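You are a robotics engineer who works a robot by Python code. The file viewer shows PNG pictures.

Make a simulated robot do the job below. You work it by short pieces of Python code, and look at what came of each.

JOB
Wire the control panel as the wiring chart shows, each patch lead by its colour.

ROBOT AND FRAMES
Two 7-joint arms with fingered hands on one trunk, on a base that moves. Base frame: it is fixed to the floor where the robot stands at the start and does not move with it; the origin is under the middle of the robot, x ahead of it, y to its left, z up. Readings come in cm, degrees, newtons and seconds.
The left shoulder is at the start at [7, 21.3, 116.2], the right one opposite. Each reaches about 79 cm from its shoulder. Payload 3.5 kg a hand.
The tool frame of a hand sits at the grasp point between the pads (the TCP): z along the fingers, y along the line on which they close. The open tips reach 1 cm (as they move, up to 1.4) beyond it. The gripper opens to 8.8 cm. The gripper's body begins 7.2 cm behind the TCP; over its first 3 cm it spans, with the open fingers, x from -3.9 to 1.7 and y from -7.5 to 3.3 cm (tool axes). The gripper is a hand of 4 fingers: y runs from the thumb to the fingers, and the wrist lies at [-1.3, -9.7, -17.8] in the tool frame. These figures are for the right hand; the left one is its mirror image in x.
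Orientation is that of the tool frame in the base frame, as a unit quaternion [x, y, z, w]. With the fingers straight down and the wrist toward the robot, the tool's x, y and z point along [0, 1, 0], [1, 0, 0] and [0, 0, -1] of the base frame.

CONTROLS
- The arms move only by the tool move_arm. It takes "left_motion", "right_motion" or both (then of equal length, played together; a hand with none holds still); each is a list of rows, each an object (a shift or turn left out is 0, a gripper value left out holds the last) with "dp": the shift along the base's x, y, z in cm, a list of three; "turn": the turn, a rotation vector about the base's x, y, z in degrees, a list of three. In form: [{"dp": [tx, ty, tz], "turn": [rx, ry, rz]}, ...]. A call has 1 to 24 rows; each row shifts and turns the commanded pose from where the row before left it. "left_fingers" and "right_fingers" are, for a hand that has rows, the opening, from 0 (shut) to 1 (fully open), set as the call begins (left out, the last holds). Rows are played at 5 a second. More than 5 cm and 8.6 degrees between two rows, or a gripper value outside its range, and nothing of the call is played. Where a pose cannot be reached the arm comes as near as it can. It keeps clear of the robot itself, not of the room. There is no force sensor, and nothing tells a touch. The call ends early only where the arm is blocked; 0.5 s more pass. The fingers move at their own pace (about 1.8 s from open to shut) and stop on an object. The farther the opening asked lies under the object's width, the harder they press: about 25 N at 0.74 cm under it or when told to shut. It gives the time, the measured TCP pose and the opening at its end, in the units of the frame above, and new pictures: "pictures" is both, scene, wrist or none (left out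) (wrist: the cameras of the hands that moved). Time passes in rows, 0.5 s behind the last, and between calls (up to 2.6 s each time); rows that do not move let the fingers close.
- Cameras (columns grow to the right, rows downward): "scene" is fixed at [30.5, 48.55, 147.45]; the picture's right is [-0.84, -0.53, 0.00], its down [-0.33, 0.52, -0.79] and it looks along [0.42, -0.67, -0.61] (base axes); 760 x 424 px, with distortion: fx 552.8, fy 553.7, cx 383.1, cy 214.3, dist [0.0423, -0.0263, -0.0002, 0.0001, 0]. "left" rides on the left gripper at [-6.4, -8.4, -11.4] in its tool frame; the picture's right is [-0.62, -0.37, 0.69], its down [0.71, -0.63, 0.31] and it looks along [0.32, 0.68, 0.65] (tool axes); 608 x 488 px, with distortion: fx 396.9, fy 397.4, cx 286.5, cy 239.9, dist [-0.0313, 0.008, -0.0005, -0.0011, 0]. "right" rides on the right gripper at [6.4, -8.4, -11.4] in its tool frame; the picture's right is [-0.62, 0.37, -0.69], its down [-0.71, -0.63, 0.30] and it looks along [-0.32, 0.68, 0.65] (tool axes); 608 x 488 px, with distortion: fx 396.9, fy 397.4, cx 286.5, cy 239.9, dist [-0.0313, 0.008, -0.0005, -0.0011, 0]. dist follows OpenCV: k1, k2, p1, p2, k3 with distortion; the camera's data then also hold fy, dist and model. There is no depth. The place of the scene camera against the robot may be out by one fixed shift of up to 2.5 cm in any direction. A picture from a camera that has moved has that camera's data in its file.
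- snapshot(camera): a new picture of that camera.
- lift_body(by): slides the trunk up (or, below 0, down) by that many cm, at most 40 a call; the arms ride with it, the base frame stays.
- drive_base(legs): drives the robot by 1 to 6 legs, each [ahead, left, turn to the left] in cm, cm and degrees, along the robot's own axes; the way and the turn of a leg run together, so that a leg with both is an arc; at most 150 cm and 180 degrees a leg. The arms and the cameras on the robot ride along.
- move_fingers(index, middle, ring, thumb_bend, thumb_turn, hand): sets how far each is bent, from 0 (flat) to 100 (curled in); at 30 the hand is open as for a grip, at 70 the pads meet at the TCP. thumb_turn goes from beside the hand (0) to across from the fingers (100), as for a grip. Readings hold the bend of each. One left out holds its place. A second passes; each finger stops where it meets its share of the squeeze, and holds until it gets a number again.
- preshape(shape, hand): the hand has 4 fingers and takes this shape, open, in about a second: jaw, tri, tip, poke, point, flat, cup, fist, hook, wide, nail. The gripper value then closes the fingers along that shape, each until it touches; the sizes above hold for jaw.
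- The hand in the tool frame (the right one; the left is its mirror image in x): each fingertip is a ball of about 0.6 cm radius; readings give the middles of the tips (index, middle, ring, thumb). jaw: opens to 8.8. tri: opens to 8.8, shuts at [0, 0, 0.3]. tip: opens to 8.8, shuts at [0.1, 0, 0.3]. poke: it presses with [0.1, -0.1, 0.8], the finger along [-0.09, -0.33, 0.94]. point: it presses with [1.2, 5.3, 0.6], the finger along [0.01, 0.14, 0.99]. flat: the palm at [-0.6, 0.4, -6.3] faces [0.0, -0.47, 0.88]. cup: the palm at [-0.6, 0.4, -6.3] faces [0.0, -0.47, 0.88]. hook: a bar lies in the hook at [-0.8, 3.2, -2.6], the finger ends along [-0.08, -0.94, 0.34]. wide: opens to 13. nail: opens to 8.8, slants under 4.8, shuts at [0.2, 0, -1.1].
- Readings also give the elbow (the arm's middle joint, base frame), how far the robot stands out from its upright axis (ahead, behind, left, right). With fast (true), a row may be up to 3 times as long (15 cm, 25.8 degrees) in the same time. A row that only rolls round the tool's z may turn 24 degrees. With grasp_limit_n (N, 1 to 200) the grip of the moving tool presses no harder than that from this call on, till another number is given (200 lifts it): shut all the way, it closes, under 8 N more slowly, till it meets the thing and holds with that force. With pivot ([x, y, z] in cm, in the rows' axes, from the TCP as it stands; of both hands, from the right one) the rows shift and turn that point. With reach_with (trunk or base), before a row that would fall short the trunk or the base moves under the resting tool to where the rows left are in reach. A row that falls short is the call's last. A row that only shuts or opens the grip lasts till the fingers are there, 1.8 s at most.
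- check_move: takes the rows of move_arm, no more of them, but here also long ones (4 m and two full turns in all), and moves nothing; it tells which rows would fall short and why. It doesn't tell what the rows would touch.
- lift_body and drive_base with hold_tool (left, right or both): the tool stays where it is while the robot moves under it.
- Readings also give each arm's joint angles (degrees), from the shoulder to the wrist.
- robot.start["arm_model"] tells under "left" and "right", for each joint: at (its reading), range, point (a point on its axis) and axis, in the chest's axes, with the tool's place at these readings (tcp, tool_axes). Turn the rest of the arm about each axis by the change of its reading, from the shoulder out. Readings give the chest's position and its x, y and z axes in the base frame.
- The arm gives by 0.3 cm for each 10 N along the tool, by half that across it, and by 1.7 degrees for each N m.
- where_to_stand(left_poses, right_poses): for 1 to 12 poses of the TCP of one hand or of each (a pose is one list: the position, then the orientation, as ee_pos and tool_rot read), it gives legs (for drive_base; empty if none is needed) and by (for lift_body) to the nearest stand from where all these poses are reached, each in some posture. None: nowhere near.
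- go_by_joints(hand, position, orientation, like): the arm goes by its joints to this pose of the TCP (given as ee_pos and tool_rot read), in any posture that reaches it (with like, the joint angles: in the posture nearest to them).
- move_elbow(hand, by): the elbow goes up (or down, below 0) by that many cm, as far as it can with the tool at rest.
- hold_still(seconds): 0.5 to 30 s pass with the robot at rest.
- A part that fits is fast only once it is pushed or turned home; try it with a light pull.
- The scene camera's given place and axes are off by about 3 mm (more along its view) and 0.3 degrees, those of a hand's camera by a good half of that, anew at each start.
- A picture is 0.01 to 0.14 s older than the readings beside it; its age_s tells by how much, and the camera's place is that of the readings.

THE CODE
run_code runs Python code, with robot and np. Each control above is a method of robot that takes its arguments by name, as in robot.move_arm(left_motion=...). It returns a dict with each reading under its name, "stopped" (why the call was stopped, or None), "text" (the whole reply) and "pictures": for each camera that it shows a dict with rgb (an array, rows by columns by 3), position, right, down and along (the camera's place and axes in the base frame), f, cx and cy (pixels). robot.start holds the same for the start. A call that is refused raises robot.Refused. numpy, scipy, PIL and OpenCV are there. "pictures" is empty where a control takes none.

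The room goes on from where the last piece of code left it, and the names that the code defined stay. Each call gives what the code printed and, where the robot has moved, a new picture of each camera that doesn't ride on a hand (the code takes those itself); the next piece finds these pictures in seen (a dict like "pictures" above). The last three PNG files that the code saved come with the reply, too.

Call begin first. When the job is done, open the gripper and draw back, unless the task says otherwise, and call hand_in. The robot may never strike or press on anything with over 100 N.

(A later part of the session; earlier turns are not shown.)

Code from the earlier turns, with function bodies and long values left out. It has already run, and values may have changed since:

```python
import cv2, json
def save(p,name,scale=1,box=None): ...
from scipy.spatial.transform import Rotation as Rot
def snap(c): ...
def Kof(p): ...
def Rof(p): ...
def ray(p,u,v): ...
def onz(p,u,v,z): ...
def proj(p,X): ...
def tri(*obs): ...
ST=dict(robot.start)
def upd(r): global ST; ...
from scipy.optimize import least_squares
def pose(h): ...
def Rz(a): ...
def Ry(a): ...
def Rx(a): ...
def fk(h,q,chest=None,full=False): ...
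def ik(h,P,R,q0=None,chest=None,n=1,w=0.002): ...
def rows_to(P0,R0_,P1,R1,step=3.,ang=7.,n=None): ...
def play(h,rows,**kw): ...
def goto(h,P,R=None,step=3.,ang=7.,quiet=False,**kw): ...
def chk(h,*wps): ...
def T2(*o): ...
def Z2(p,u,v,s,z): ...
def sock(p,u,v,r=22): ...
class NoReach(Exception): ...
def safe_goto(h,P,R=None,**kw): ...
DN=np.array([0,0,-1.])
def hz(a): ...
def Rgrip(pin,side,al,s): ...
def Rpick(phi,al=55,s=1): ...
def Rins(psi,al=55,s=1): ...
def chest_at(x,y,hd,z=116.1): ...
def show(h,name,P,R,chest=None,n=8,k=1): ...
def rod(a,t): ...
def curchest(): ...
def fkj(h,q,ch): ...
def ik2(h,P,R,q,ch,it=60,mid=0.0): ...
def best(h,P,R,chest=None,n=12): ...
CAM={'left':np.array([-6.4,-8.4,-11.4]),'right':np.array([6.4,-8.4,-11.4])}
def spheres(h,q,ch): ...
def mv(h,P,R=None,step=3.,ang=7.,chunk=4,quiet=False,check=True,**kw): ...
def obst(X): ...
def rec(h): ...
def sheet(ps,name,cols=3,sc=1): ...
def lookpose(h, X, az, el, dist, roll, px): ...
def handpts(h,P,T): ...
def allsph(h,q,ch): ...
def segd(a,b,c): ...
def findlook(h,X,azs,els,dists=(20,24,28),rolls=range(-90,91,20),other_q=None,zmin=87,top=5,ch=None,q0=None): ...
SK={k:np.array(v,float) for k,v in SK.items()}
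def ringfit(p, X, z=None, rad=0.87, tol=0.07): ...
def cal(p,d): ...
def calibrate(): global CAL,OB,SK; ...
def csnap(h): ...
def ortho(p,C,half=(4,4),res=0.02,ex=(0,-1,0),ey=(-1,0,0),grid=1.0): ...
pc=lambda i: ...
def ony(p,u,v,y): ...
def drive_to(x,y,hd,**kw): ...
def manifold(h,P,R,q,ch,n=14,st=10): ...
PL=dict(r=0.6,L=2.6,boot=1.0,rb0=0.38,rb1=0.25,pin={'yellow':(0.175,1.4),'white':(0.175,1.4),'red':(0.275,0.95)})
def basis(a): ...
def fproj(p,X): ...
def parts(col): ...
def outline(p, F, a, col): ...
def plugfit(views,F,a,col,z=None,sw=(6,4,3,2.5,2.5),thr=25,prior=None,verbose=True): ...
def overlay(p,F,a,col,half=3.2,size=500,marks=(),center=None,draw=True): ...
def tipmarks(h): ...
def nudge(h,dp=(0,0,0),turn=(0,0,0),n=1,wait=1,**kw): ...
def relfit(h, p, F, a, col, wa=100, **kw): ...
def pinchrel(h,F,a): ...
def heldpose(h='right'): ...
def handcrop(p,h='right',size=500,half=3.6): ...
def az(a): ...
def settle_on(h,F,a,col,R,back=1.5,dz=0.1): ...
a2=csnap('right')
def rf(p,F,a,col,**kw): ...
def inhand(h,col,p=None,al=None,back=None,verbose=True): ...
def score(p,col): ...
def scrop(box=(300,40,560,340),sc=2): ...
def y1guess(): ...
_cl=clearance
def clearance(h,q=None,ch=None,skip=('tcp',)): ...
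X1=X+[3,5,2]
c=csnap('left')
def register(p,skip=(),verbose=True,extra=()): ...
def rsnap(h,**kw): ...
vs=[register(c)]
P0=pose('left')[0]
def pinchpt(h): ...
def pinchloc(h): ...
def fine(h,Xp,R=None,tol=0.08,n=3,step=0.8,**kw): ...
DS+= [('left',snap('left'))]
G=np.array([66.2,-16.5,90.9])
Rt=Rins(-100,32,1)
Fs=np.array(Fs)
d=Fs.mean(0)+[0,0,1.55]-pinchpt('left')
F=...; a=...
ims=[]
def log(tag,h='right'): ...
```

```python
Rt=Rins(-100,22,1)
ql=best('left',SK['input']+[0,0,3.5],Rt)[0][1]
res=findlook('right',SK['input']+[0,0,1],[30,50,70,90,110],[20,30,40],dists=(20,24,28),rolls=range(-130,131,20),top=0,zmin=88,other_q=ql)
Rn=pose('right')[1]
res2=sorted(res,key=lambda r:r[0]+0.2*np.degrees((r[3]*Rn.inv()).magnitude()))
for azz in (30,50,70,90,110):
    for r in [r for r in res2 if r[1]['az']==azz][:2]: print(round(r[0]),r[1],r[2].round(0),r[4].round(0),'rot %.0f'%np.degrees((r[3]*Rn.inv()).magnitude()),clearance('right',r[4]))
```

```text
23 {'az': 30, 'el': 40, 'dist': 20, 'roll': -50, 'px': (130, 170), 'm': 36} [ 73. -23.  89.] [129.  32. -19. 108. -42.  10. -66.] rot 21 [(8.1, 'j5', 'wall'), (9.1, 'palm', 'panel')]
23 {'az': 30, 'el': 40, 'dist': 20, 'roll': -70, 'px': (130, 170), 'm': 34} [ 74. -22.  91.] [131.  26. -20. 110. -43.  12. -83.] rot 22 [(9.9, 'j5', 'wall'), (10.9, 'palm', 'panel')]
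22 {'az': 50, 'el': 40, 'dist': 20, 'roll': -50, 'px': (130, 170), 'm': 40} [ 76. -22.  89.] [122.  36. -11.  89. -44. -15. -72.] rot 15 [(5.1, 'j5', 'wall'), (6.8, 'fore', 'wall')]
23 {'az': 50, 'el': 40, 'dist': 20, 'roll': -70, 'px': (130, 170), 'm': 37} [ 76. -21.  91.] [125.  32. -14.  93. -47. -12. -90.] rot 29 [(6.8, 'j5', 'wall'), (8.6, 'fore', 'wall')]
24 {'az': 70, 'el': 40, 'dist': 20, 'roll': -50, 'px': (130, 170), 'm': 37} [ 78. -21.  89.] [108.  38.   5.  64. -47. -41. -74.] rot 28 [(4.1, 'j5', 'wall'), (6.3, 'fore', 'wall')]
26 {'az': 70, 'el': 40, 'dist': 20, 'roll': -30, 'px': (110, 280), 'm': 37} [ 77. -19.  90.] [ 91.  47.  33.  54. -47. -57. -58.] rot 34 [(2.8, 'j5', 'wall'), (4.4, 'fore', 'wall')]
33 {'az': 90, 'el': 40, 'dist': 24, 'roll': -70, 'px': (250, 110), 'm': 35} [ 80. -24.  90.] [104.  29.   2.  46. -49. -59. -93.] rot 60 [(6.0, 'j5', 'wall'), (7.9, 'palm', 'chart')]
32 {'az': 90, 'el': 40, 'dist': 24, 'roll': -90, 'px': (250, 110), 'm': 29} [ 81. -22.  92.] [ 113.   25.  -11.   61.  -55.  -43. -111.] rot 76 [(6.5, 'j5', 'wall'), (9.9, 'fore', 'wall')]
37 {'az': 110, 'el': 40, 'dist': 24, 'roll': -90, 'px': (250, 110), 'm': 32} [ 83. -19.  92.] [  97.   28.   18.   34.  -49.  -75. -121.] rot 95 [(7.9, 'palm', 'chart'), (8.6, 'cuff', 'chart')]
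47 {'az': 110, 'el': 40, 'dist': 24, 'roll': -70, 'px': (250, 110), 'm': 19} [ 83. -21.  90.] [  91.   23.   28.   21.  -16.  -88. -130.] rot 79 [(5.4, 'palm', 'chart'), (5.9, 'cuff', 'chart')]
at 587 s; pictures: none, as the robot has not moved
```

```python
ims=[]
P,R=lookpose('right',SK['input']+[0,0,1.5],55,38,23,-55,(130,170));print(P)
mv('right',[75,-25,106],R,step=1.5,ang=4);log('r','left')
fine('left',SK['input']+[0,0,5.5],Rt,n=1,step=1);log('l','left')
mv('right',P+[0,0,7],R,step=1.5,ang=4);log('r','left')
a=csnap('right')
mv('right',P,R,step=1.5,ang=4);log('r','left')
a2=csnap('right');c=csnap('left')
sheet(ims,'a.png',cols=4);sheet([a,a2,c],'b.png')
```

```text
[ 75.07 -23.9   91.7 ]
Traceback (most recent call last):
  File "code72", line 4, in <module>
    mv('right',[75,-25,106],R,step=1.5,ang=4);log('r','left')
    ~~^^^^^^^^^^^^^^^^^^^^^^^^^^^^^^^^^^^^^^^
  File "code13", line 31, in mv
    if c[0][0]<2.0 and c[0][0]<c0-0.2 and c[0][1] not in('cam','palm'): raise NoReach('clearance '+str(c))
                                                                        ^^^^^^^^^^^^^^^^^^^^^^^^^^^^^^^^^^
NoReach: clearance [(0.8, 'body', 'wall'), (2.0, 'j5', 'wall')]
at 590 s; pictures: scene
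```

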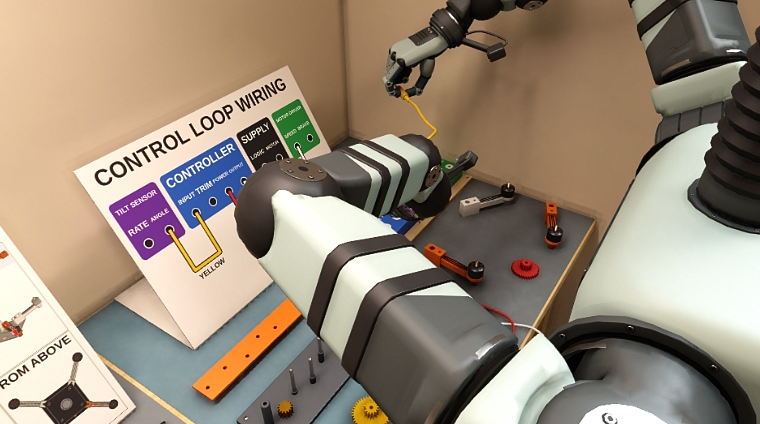

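```python
def spheres(h,q,ch):
    P,T,pts,_=fkj(h,q,ch); s=1 if h=='right' else -1
    return {'upper':((pts[1]+pts[3])/2,7),'elbow':(pts[3],7),'fore':((pts[3]+pts[4])/2,6),'j5':(pts[4],6.2),'wrist':(pts[5],4.8),'cuff':(pts[6],4.3),
            'cam':(P+T@CAM[h],2.5),'palm':(P+T@np.array([-1*s,-1,-8]),3.5),'tcp':(P,0.8)}
def predict(h,P,R,n=8):
    P0,R0_=pose(h);q=np.array(ST[h+'_joint angles']);ch=curchest();worst=[]
    for k in range(1,n+1):
        Rk=Rot.from_rotvec((R*R0_.inv()).as_rotvec()*k/n)*R0_
        e,q,_=ik2(h,P0+(P-P0)*k/n,Rk,q,ch); worst.append(_cl(h,q,ch,skip=('tcp','cam','palm'))[0])
    return worst
def mv(h,P,R=None,step=3.,ang=7.,chunk=4,quiet=False,check=True,minc=2.5,**kw):
    P0,R0_=pose(h); P=np.array(P,float)
    if R is None: R=R0_
    if check:
        t=robot.check_move(**{h+'_motion':rows_to(P0,R0_,P,R,n=8)})['text']
        if not t.startswith('every row is in reach'): raise NoReach(t)
    w=predict(h,P,R); now=_cl(h,skip=('tcp','cam','palm'))[0][0]
    if min(w)[0]<min(minc,now-0.3): raise NoReach('predicted '+str(w))
    if min(w)[0]<7: chunk=min(chunk,2)
    rows=rows_to(P0,R0_,P,R,step,ang); c0=clearance(h,skip=('tcp','cam','palm'))[0][0]
    for i in range(0,len(rows),chunk):
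        r=play(h,rows[i:i+chunk],**kw)
        c=clearance(h,skip=('tcp','cam','palm'))
        if r.get('stopped') or 'out of reach' in r['text']: raise NoReach(r['text'])
        if c[0][0]<minc-0.5 and c[0][0]<c0-0.2: raise NoReach('clearance '+str(c))
        c0=c[0][0]
    P1,R1_=pose(h)
    if not quiet: print(h,P1,'err',P1-P,'%.1f'%np.degrees((R1_*R.inv()).magnitude()),'q',np.round(ST[h+'_joint angles']),'elb',np.round(ST[h+'_elbow']),'gap',ST[h+'_finger_gap'],clearance(h))
    return r
ims=[]
P,R=lookpose('right',SK['input']+[0,0,1.5],38,38,22,-55,(130,170));print(P)
mv('right',[73,-23.5,104],R,step=1.5,ang=4);log('r','left')
fine('left',SK['input']+[0,0,5.5],Rt,n=1,step=1);log('l','left')
mv('right',P+[0,0,7],R,step=1.5,ang=4);log('r','left')
a=csnap('right')
mv('right',P,R,step=1.5,ang=4);log('r','left')
a2=csnap('right');c=csnap('left')
sheet(ims,'a.png',cols=4);sheet([a,a2,c],'b.png')
```

```text
[ 72.85 -23.55  91.08]
right [ 72.8  -23.66 104.09] err [-0.2  -0.16  0.09] 0.3 q [154.  25. -30. 109. -45. -13. -64.] elb [ 43. -26. 139.] gap 0.71 [(5.1, 'j5', 'wall'), (5.4, 'body', 'wall')]
r 592.5 0.38 [-0.7, 0.84, 0.38] [0.69, 0.49, 0.33] [-0.17, -1.07, 0.32] [68.0, 70.0, 99.0, 66.0, 100.0]
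  pinch [ 73.18 -14.5   89.35] err [-0.02 -0.05 -0.05] 0.2 gap 0.38 (9.4, 'palm', 'panel')
l 595.2 0.38 [-0.7, 0.84, 0.38] [0.69, 0.49, 0.33] [-0.17, -1.07, 0.32] [68.0, 70.0, 99.0, 66.0, 100.0]
right [ 72.69 -23.58  98.11] err [-0.16 -0.03  0.03] 0.3 q [145.  29. -28. 109. -46.  -6. -71.] elb [ 45. -29. 135.] gap 0.76 [(4.7, 'j5', 'wall'), (4.8, 'body', 'wall')]
r 597.6 0.24 [-0.75, 0.78, 0.33] [0.69, 0.49, 0.33] [-0.03, -1.08, 0.26] [68.0, 70.0, 99.0, 68.0, 100.0]
right [ 73.11 -23.57  91.11] err [ 0.26 -0.02  0.03] 0.5 q [132.  33. -22. 105. -47.  -0. -75.] elb [ 49. -29. 130.] gap 0.76 [(4.6, 'j5', 'wall'), (4.7, 'body', 'wall')]
r 600.0 0.24 [-0.75, 0.78, 0.33] [0.69, 0.49, 0.33] [-0.03, -1.08, 0.26] [68.0, 70.0, 99.0, 68.0, 100.0]
at 600 s; pictures: scene, a.png, b.png
```

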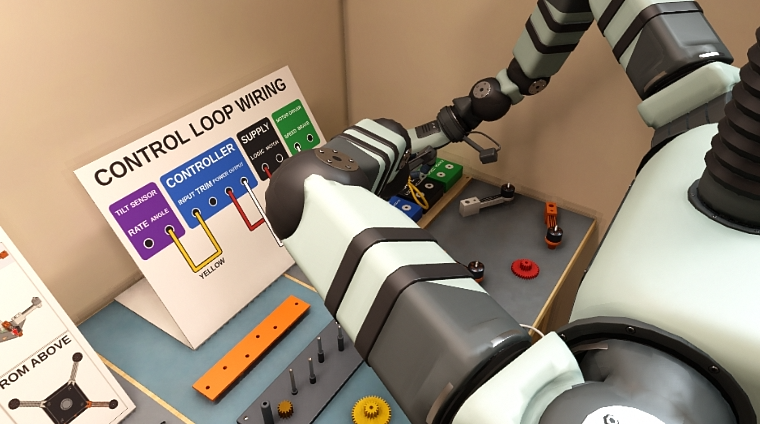

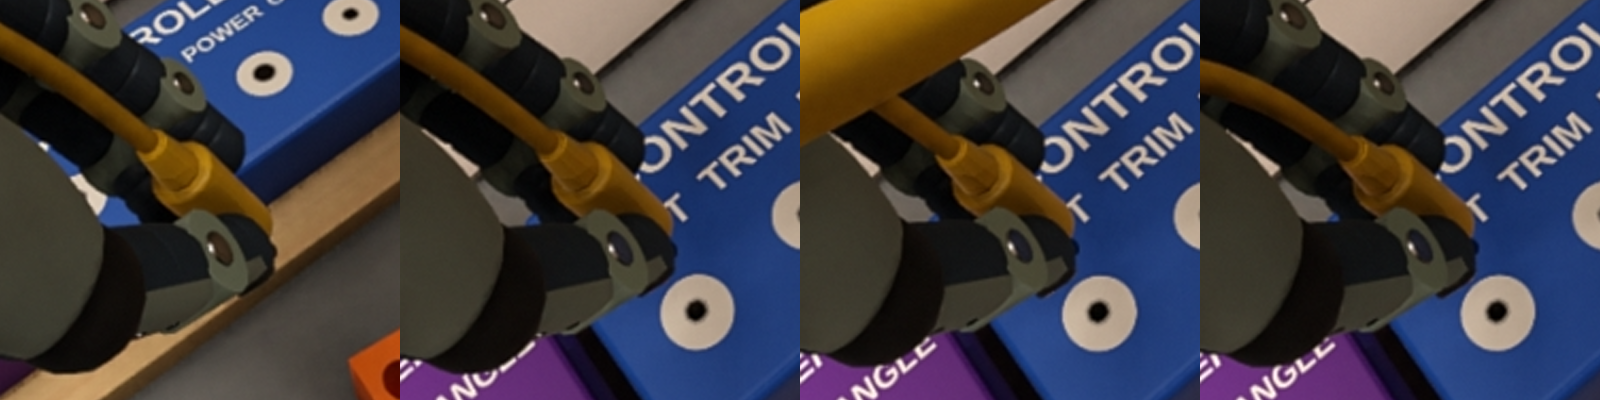

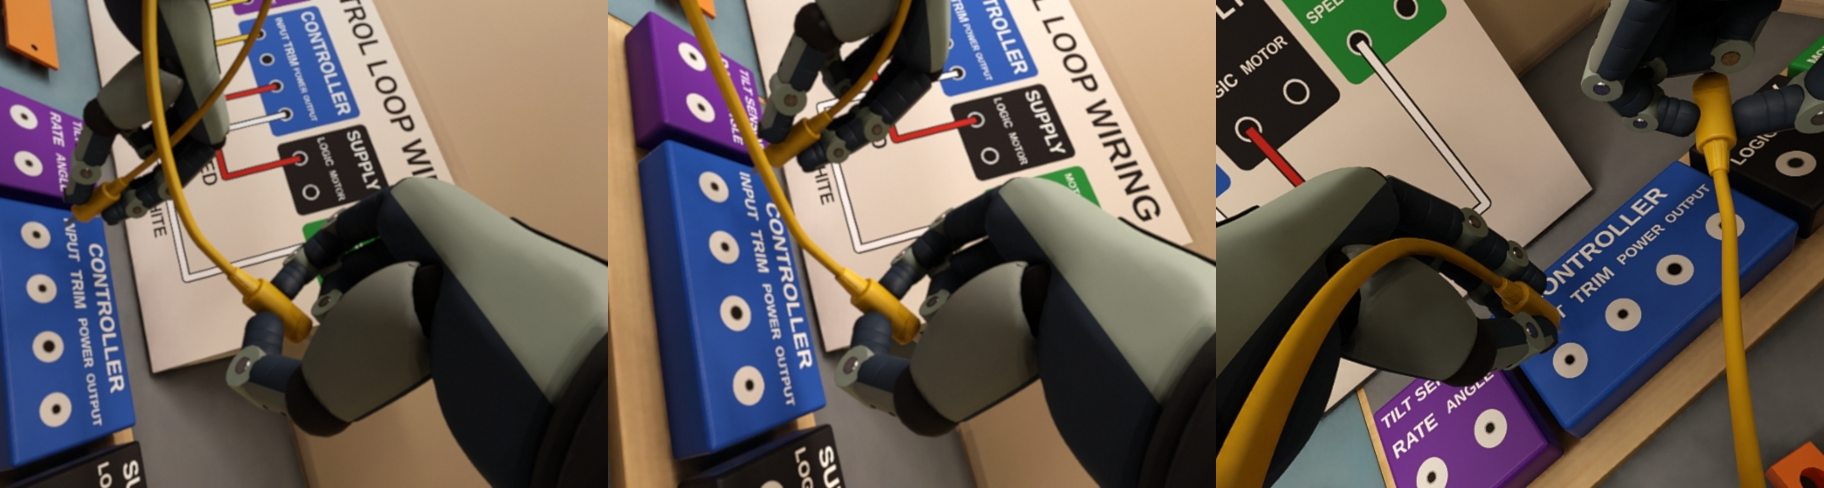

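```python
nudge('left',[0,0,-1.6],n=2)
def both(F,a,col,skip=(),sw=(10,8,6,4,3,2.5),size=600,tgt=None,extra=[],prior=None):
    vs=[rsnap('left',skip=skip),rsnap('right',skip=skip)]+list(extra)
    F,a=plugfit(vs,F,a,col,sw=sw,prior=prior)
    tip=F+a*PL['pin'][col][1]
    print('tip',tip,'rel',None if tgt is None else tip-SK[tgt],'tilt %.1f'%np.degrees(np.arccos(-a[2])))
    mk=[] if tgt is None else [SK[tgt]]
    sheet([overlay(p,F,a,col,size=size,marks=mk,center=F+a*0.3,half=3) for p in vs]+[overlay(p,F,a,col,size=size,center=F+a*0.3,half=3,draw=False) for p in vs],'a.png',cols=len(vs))
    return F,a,vs
F,a,vs=both(pinchpt('left')+[0,0,-1.5],DN,'yellow',tgt='input')
```

```text
reg 4 [-0.05 -0.05 -0.    0.08  0.07  0.15] rms 0.13
reg 5 [ 0.02 -0.05  0.11 -0.03  0.02 -0.06] rms 0.14
F [ 73.29 -15.04  86.47] a [-0.11 -0.19 -0.98] az -119.9 n [87, 102] med 0.31 bias [-0.29 -0.61]
tip [ 73.14 -15.29  85.15] rel [-0.06 -0.84  1.25] tilt 12.5
at 602 s; pictures: scene, a.png
```

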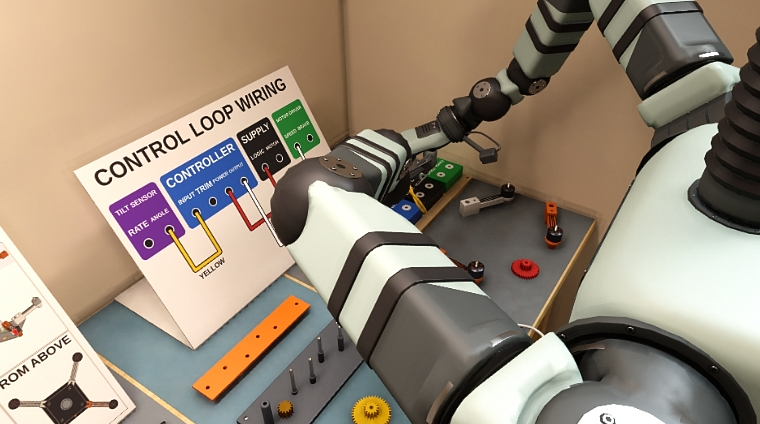

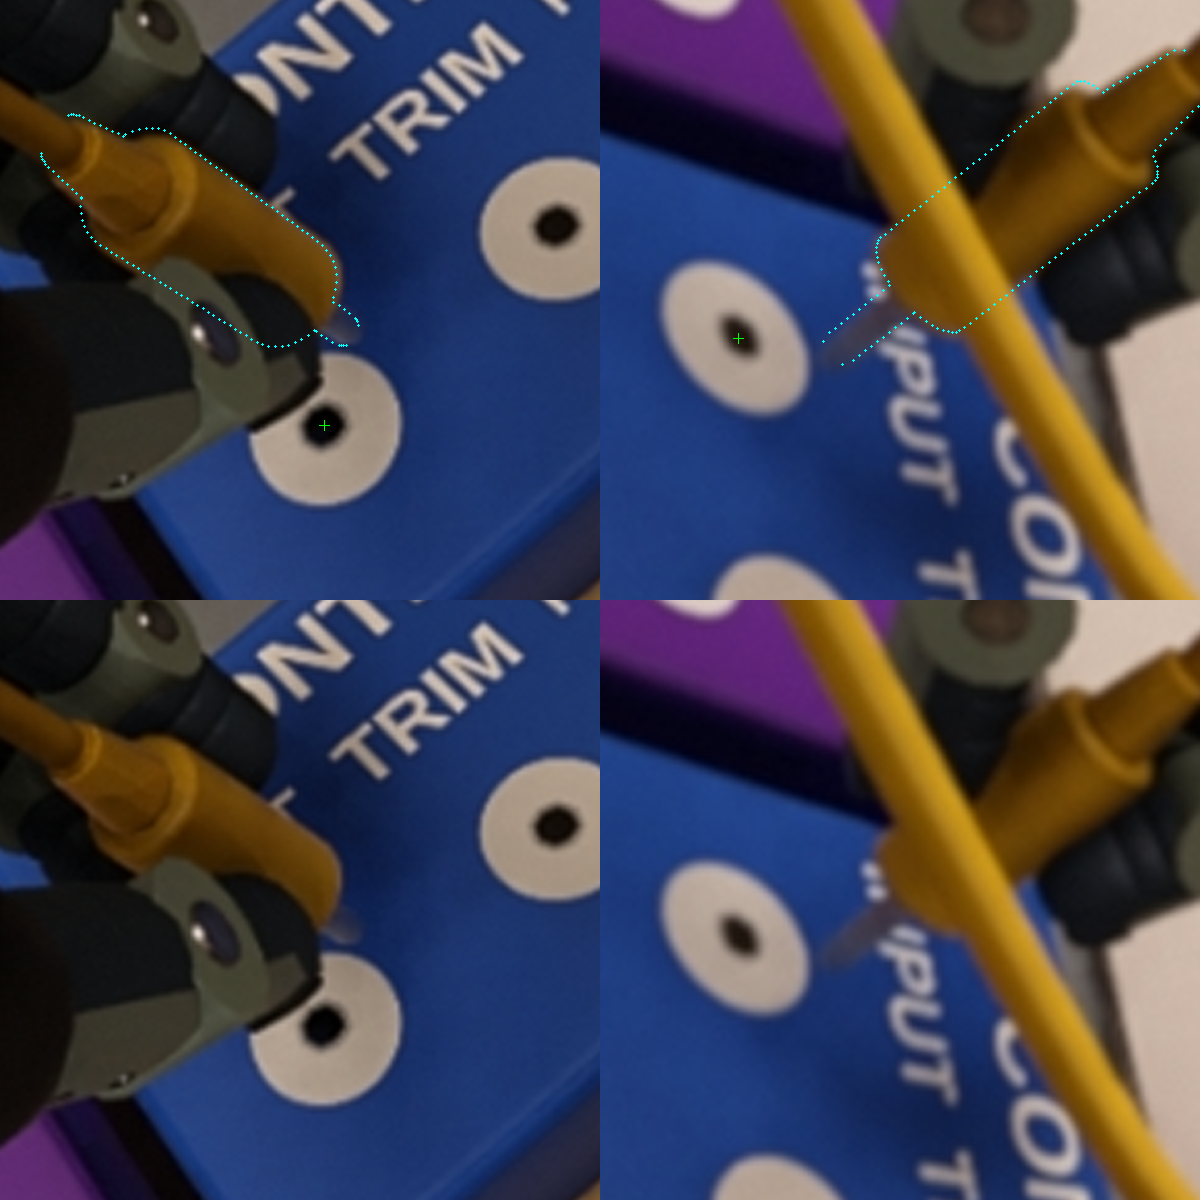

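```python
def align(h,F,a,col,tgt,height,rot=True,**kw):
    tip=F+a*PL['pin'][col][1];P,R=pose(h)
    ax=np.cross(a,DN);ang=np.arcsin(np.linalg.norm(ax));Q=Rot.from_rotvec(ax/max(1e-9,np.linalg.norm(ax))*ang) if rot else Rot.identity()
    T=SK[tgt]+[0,0,height];Pn=T+Q.apply(P-tip)
    n=max(2,int(np.ceil(max(np.degrees(Q.magnitude())/3,np.linalg.norm(Pn-P)/0.5))))
    play(h,rows_to(P,R,Pn,Q*R,n=n)+[{}]*2,**kw)
    an=Q.apply(a);return T-an*PL['pin'][col][1],an
F,a=align('left',F,a,'yellow','input',0.6)
F,a,vs=both(F,a,'yellow',tgt='input',skip=('input',))
```

```text
reg 4 [-0.12  0.08  0.1  -0.03 -0.06  0.12] rms 0.12
reg 4 [-0.01 -0.06  0.07 -0.06  0.   -0.1 ] rms 0.09
F [ 73.35 -14.31  85.64] a [ 0.02  0.01 -1.  ] az 26.8 n [86, 89] med 0.37 bias [-0.13 -0.15]
tip [ 73.37 -14.3   84.29] rel [0.17 0.15 0.39] tilt 1.1
at 604 s; pictures: scene, a.png
```

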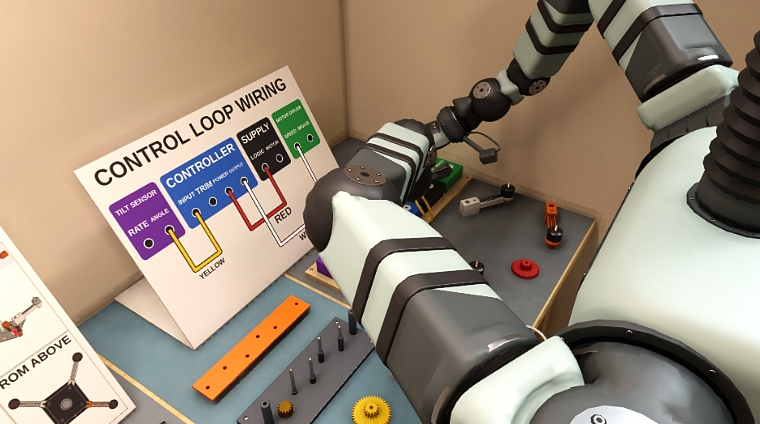

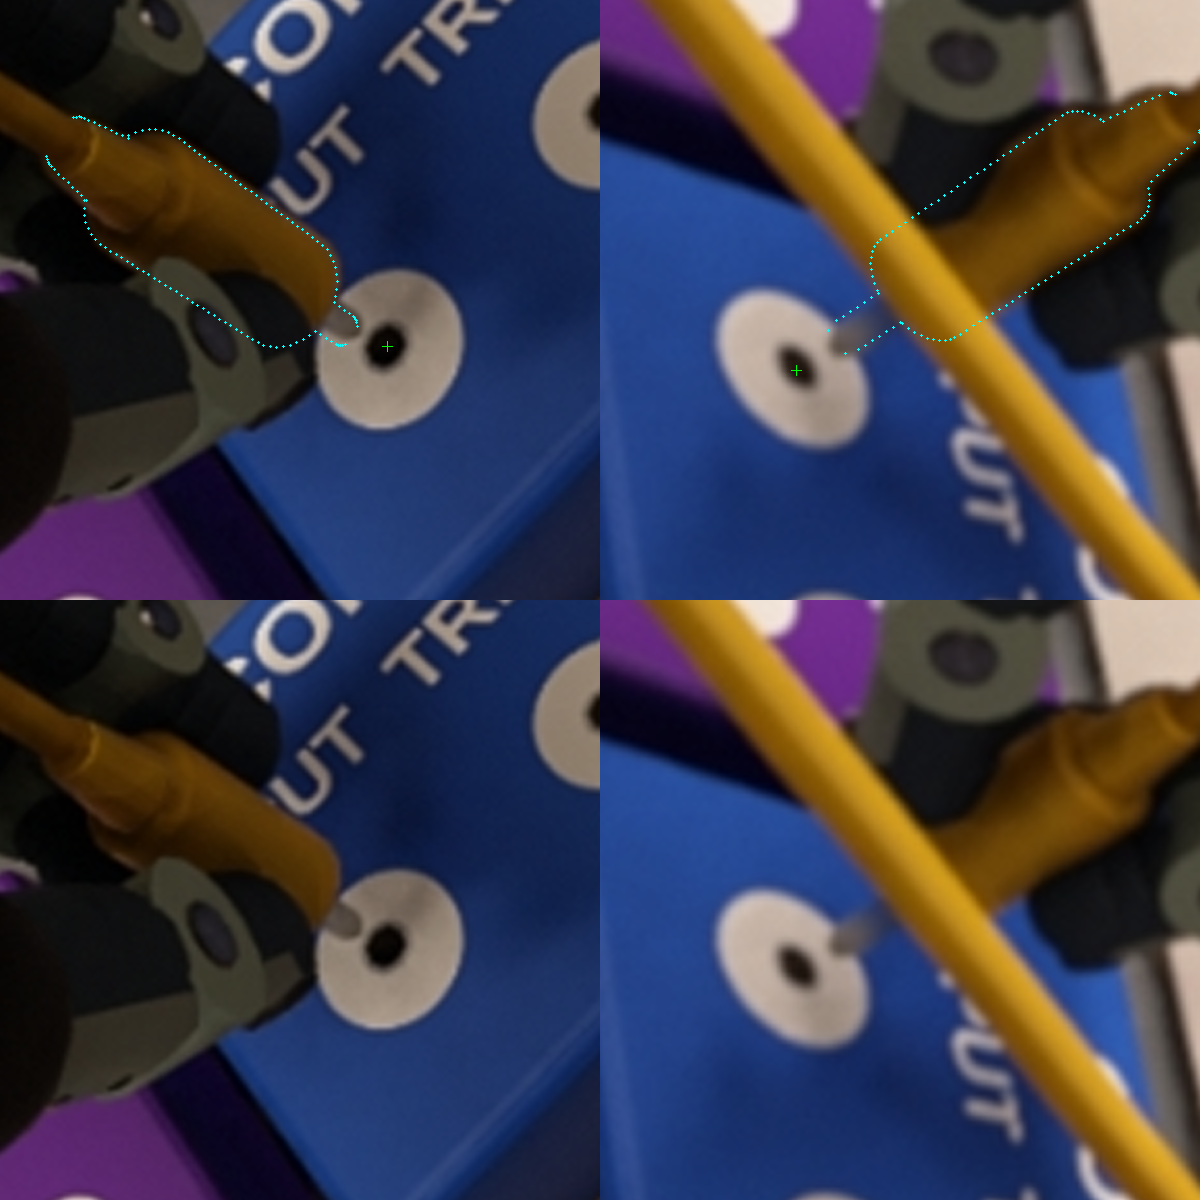

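```python
def untile(p,C,uv,size=600,half=3):
    c=fproj(p,C)[0]; hp=half*p['f']/((C-p['position'])@p['along']); s=size/(2*hp); return c+(np.array(uv,float)-size/2)/s
def tiptri(vs,C,tips,holes=None,tgt=None):
    T,e=tri(*[(p,*untile(p,C,uv)) for p,uv in zip(vs,tips)])
    H=SK[tgt]
    if holes: H,e2=tri(*[(p,*untile(p,C,uv)) for p,uv in zip(vs,holes)]);print('hole',H-SK[tgt],e2)
    print('ball centre rel',T-H,e);return T-H
d=tiptri(vs,F+a*0.3,[(345,324),(248,338)],[(385,346),(198,369)],'input')
```

```text
hole [ 0.02  0.02 -0.01] [0. 0.]
ball centre rel [0.09 0.06 0.67] [0.01 0.01]
at 604 s; pictures: none, as the robot has not moved
```

```python
def look2(tgt,h=0.8,size=600,half=3,cams=('left','right'),name='a.png'):
    vs=[rsnap(c,skip=(tgt,),verbose=False) for c in cams];C=SK[tgt]+[0,0,h]
    ims=[]
    for p in vs:
        im=overlay(p,C,DN,'yellow',size=size,center=C,half=half,draw=False)
        c=fproj(p,C)[0]; s=size/(2*half*p['f']/((C-p['position'])@p['along']))
        for z in (0,0.5,1,1.5,2,3,4):
            q=(fproj(p,SK[tgt]+[0,0,z])[0]-c)*s+size/2; cv2.circle(im,(int(round(q[0])),int(round(q[1]))),2,(0,255,0),-1)
        ims.append(im)
    if name: sheet(ims,name,cols=len(ims))
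    return vs,C,ims
nudge('left',[-0.09,-0.06,-0.4],n=2,wait=2)
vs,C,_=look2('input')
```

```text
at 605 s; pictures: scene, a.png
```

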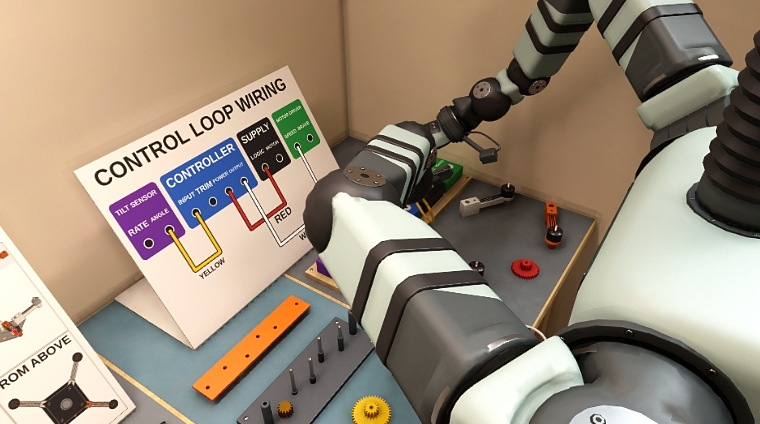

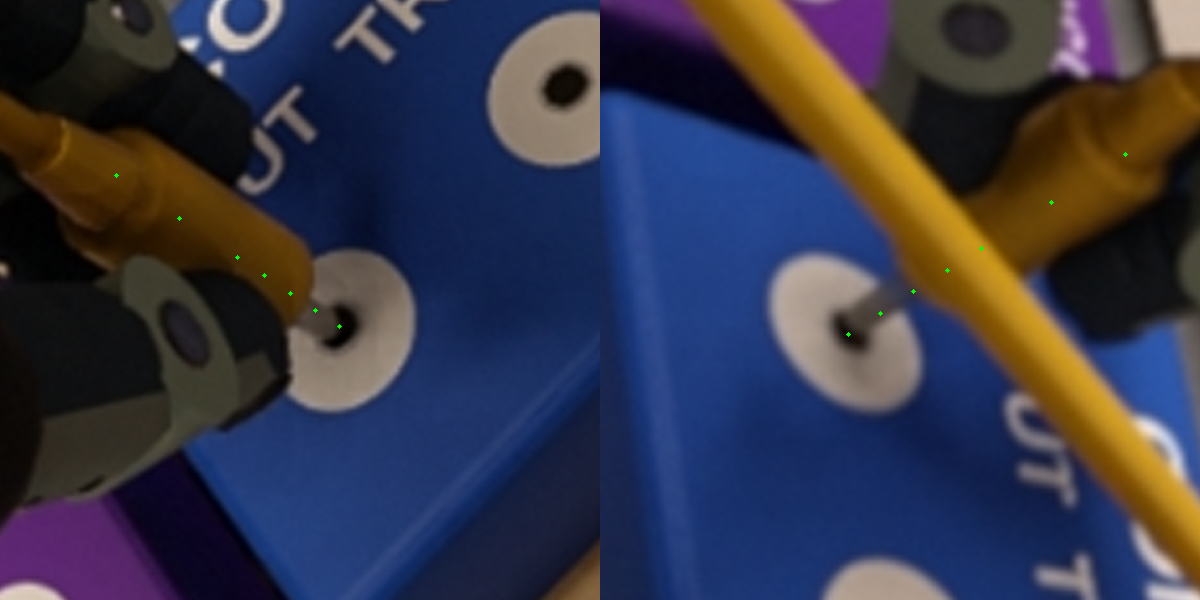

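```python
nudge('left',[0.01,-0.09,0],wait=1)
nudge('left',[0,0,-0.7],n=4,wait=2);print(pinchpt('left'),ST['left_fingertips'],ST['left_finger_gap'])
vs,C,i1=look2('input')
```

```text
[ 72.82 -14.38  86.16] [[-0.87, 0.87, 0.41], [0.78, 0.19, 0.16], [2.11, -0.39, -5.44], [0.02, -0.94, 0.23]] 0.25
at 607 s; pictures: scene, a.png
```

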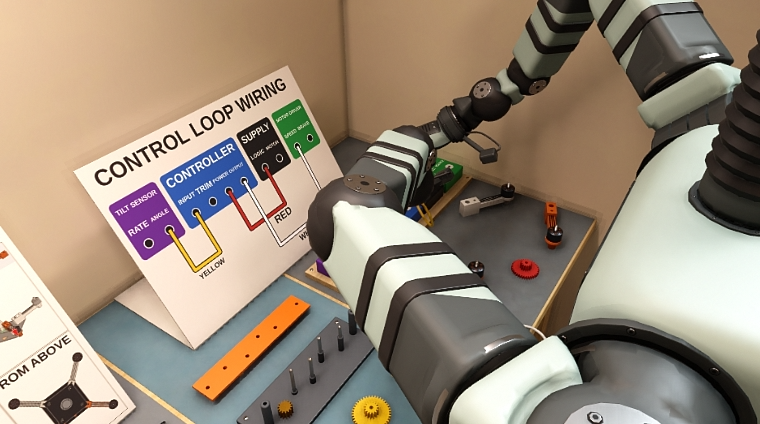

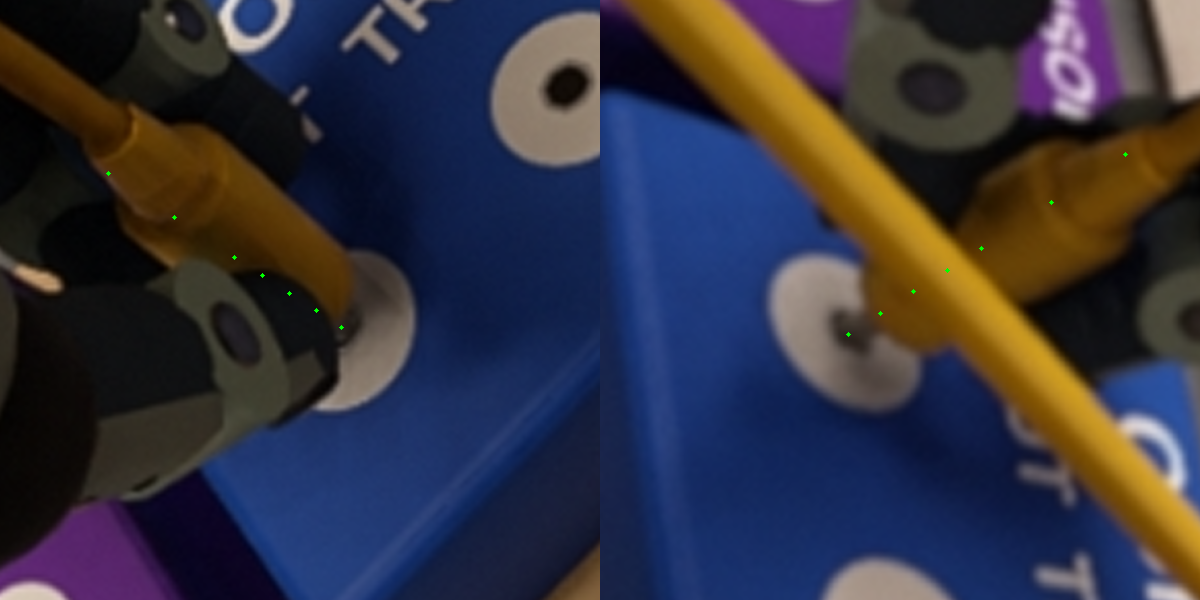

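```python
def seated(tgt,col,h0,vs=None,a0=DN,name='a.png',cams=('left','right')):
    vs=vs or [rsnap(c,skip=(tgt,),verbose=False) for c in cams];S=SK[tgt]
    pr=lambda Fn,an:(Fn+an*(S[2]-0.1-Fn[2])/an[2]-S)[:2]*60
    F,a=plugfit(vs,S+[0,0,h0],a0,col,sw=(8,6,4,3,2.5),prior=pr,verbose=False)
    print('face above socket %.2f'%(F[2]-S[2]),'lean at 1.6 cm',(F-1.6*a-S)[:2],'tilt %.1f'%np.degrees(np.arccos(-a[2])))
    if name: sheet([overlay(p,F,a,col,size=600,center=S+[0,0,1.3],half=3,marks=[S]) for p in vs],name,cols=len(vs))
    return F,a
F,a=seated('input','yellow',0.8,vs)
```

```text
face above socket 1.03 lean at 1.6 cm [-0.14 -0.23] tilt 5.6
at 607 s; pictures: a.png
```

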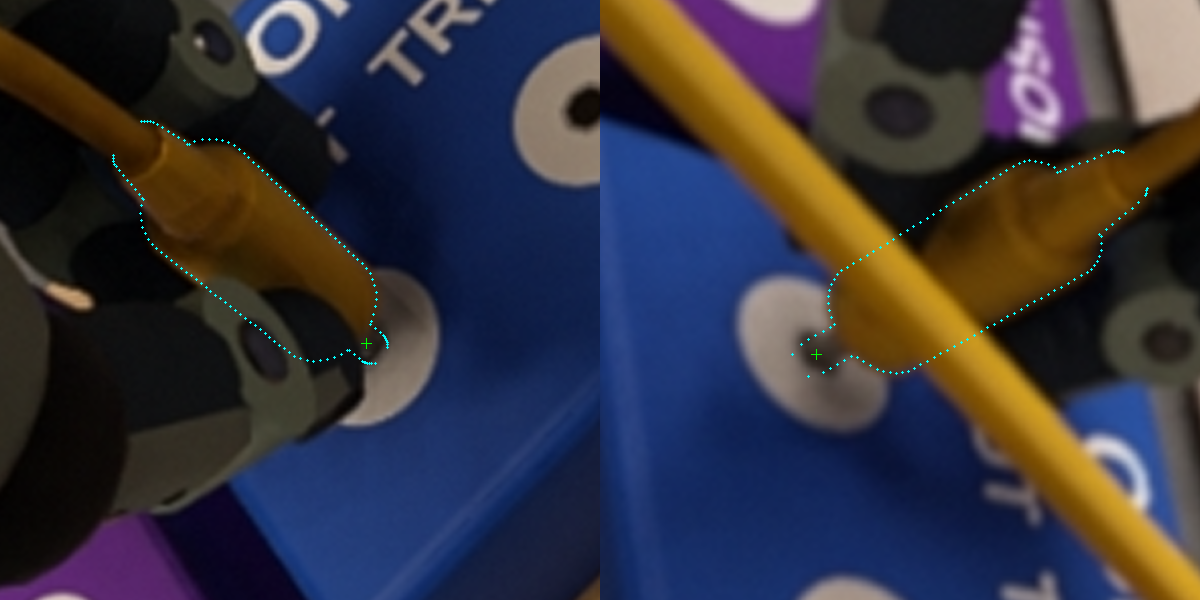

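```python
ims=[]
nudge('left',[0.12,0.2,0],n=2,wait=1);F,a=seated('input','yellow',1.0,a0=a,name=None);log('straight','left')
for k in range(2):
    nudge('left',[0,0,-0.25],n=2,wait=2);F,a=seated('input','yellow',F[2]-83.9-0.15,a0=a);log('push','left')
sheet(ims,'b.png')
```

```text
face above socket 1.00 lean at 1.6 cm [ 0.05 -0.  ] tilt 1.0
straight 607.5 0.25 [-0.87, 0.87, 0.41] [0.72, 0.19, 0.17] [0.02, -0.94, 0.23] [66.0, 72.0, 100.0, 68.0, 100.0]
face above socket 0.81 lean at 1.6 cm [0.05 0.03] tilt 1.3
push 608.3 0.27 [-0.87, 0.87, 0.41] [0.67, 0.2, 0.14] [0.02, -0.94, 0.23] [66.0, 72.0, 100.0, 68.0, 100.0]
face above socket 0.69 lean at 1.6 cm [0.08 0.09] tilt 2.5
push 609.2 0.27 [-0.87, 0.87, 0.41] [0.67, 0.2, 0.14] [0.02, -0.94, 0.23] [66.0, 72.0, 100.0, 68.0, 100.0]
at 610 s; pictures: scene, a.png, b.png
```

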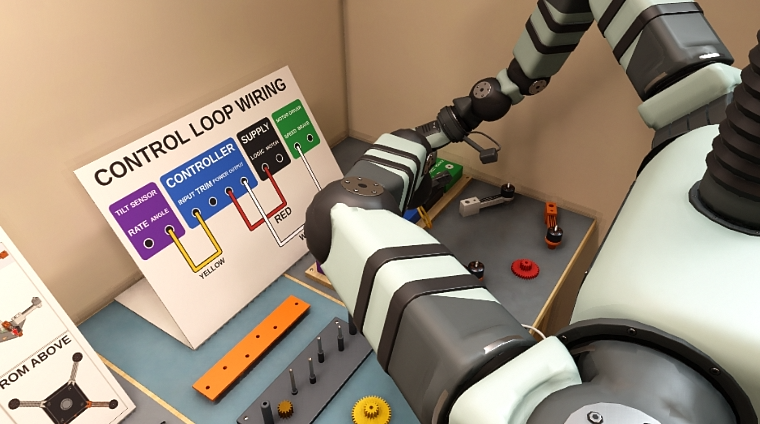

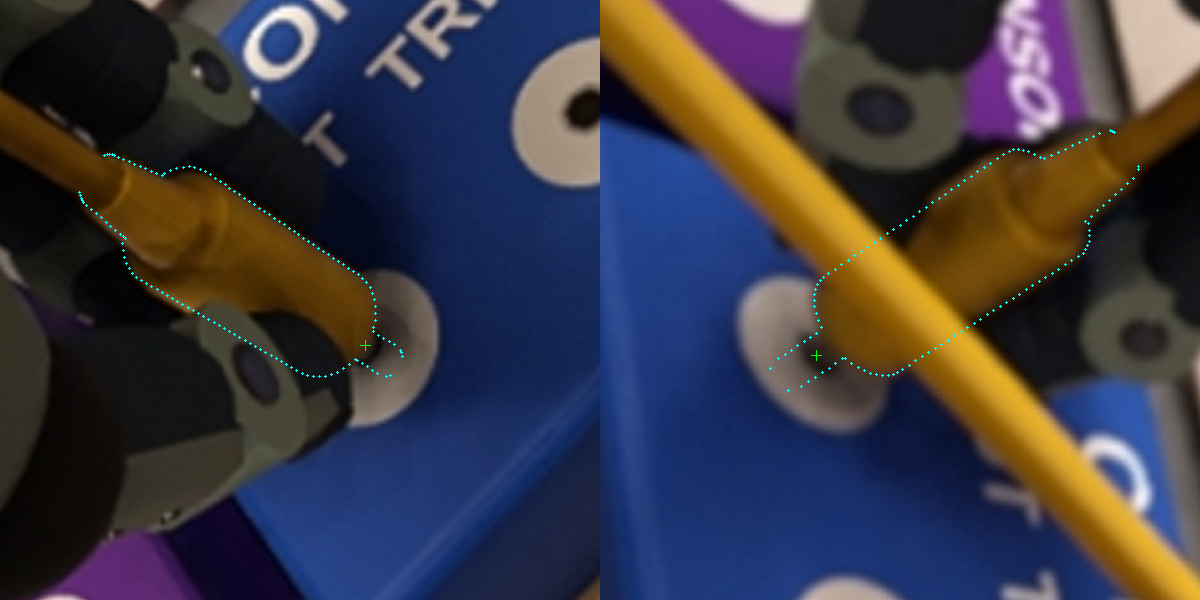

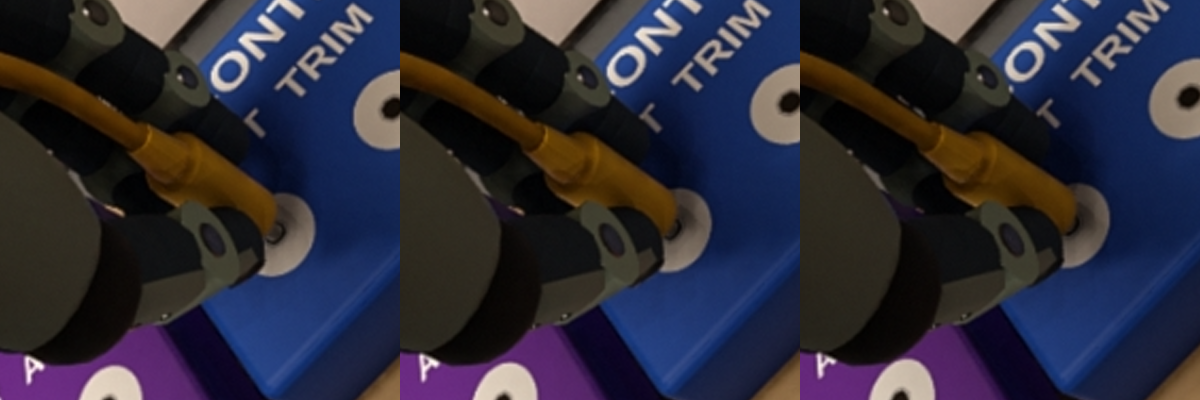

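```python
ims=[]
nudge('left',[-0.05,-0.06,0],wait=0)
for k in range(4):
    nudge('left',[0,0,-0.25],n=2,wait=2);F,a=seated('input','yellow',max(0,F[2]-83.9-0.2),a0=a);log('push','left');print(pinchpt('left'))
    if F[2]<83.95: break
sheet(ims,'b.png',cols=4)
```

```text
face above socket 0.63 lean at 1.6 cm [0.04 0.05] tilt 1.4
push 611.3 0.26 [-0.87, 0.87, 0.41] [0.88, 0.07, 0.08] [0.02, -0.94, 0.23] [66.0, 72.0, 100.0, 68.0, 100.0]
[ 72.97 -14.07  85.57]
face above socket 0.60 lean at 1.6 cm [0.1  0.07] tilt 2.8
push 612.2 0.26 [-0.87, 0.87, 0.41] [0.88, 0.07, 0.08] [0.11, -0.89, 0.18] [66.0, 72.0, 100.0, 68.0, 100.0]
[ 72.9  -13.98  85.54]
face above socket 0.58 lean at 1.6 cm [ 0.09 -0.01] tilt 1.9
push 613.1 0.26 [-0.87, 0.87, 0.41] [0.88, 0.07, 0.08] [0.11, -0.83, 0.2] [66.0, 72.0, 100.0, 68.0, 100.0]
[ 72.88 -14.13  85.27]
face above socket 0.54 lean at 1.6 cm [0.1  0.02] tilt 2.4
push 614.0 0.26 [-0.87, 0.87, 0.41] [0.88, 0.07, 0.08] [0.11, -0.83, 0.2] [66.0, 72.0, 100.0, 68.0, 100.0]
[ 72.98 -14.17  85.13]
at 614 s; pictures: scene, a.png, b.png
```

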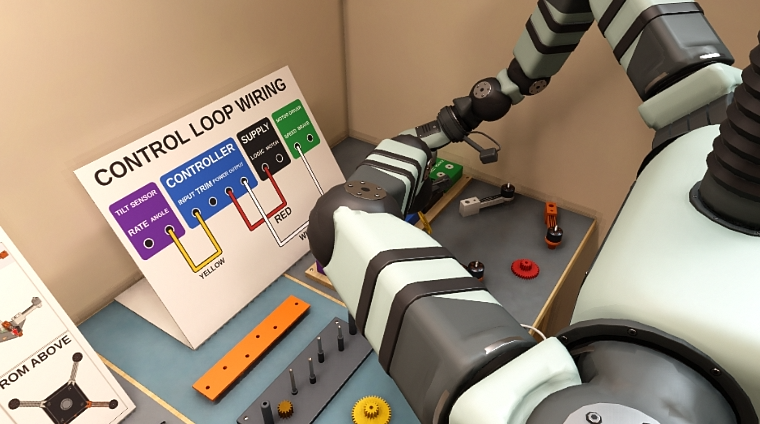

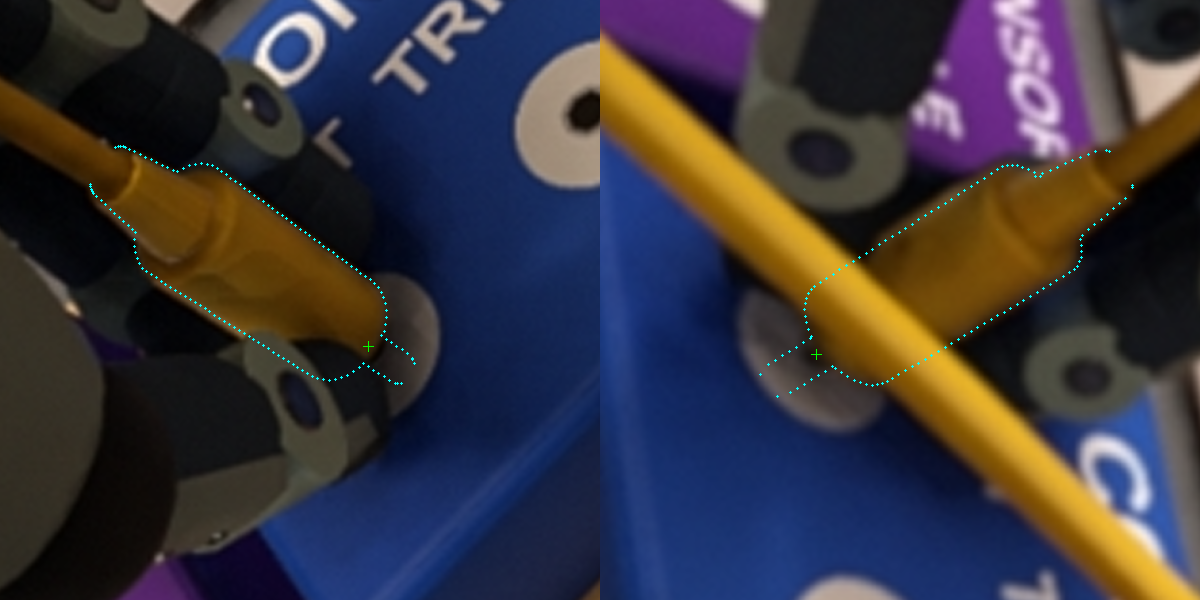

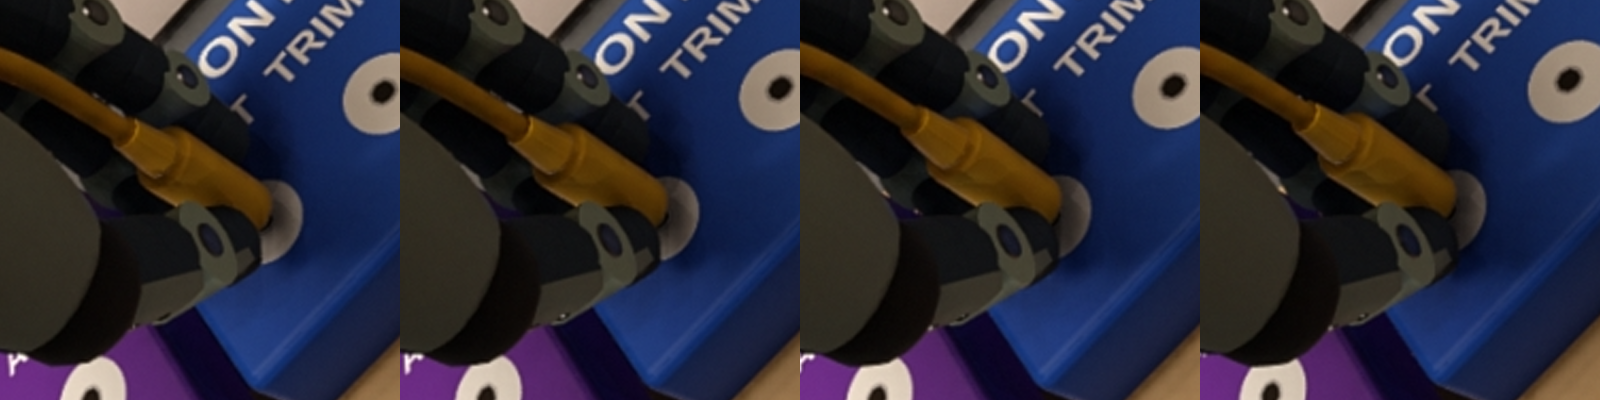

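```python
ims=[]
play('left',[{}]*5,fingers=0.2);log('open','left')
F,a=seated('input','yellow',0.55,a0=a,name=None)
G=F-2.0*a
vs=[rsnap('left',skip=('input',),verbose=False)]
def regoff(h,p):  # correction of the hand's read place, from a picture registered to the sockets
    P,R=pose(h);raw=p.get('raw',p);X=pinchpt(h)
    return p['position']+Rof(p)@(Rof(raw).T@(X-raw['position']))
X=regoff('left',vs[0]);print(X,G)
nudge('left',G-X+0.15*pose('left')[1].apply([0,1,0]),n=3)
p=rsnap('left',skip=('input',),verbose=False);print(regoff('left',p));log('up','left')
play('left',[{}]*6,fingers=0.0,grasp_limit_n=15);log('15N','left')
F,a=seated('input','yellow',0.55,a0=a)
sheet(ims,'b.png',cols=4)
```

```text
open 616.1 1.58 [-0.73, 1.39, 0.38] [0.88, 1.49, 0.32] [0.01, -1.32, 0.15] [62.0, 61.0, 95.0, 63.0, 100.0]
face above socket 0.46 lean at 1.6 cm [0.07 0.03] tilt 0.9
[ 73.2  -14.13  85.02] [ 73.27 -14.42  86.37]
[ 73.45 -14.43  86.15]
up 617.3 1.81 [-0.73, 1.39, 0.38] [0.88, 1.49, 0.32] [-0.05, -1.68, 0.22] [62.0, 62.0, 95.0, 61.0, 100.0]
15N 619.6 0.0 [-0.64, 0.31, 0.36] [0.87, 0.16, 0.27] [0.11, -1.2, 0.19] [68.0, 71.0, 100.0, 65.0, 100.0]
face above socket 0.57 lean at 1.6 cm [-0.04 -0.04] tilt 1.6
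at 620 s; pictures: scene, a.png, b.png
```

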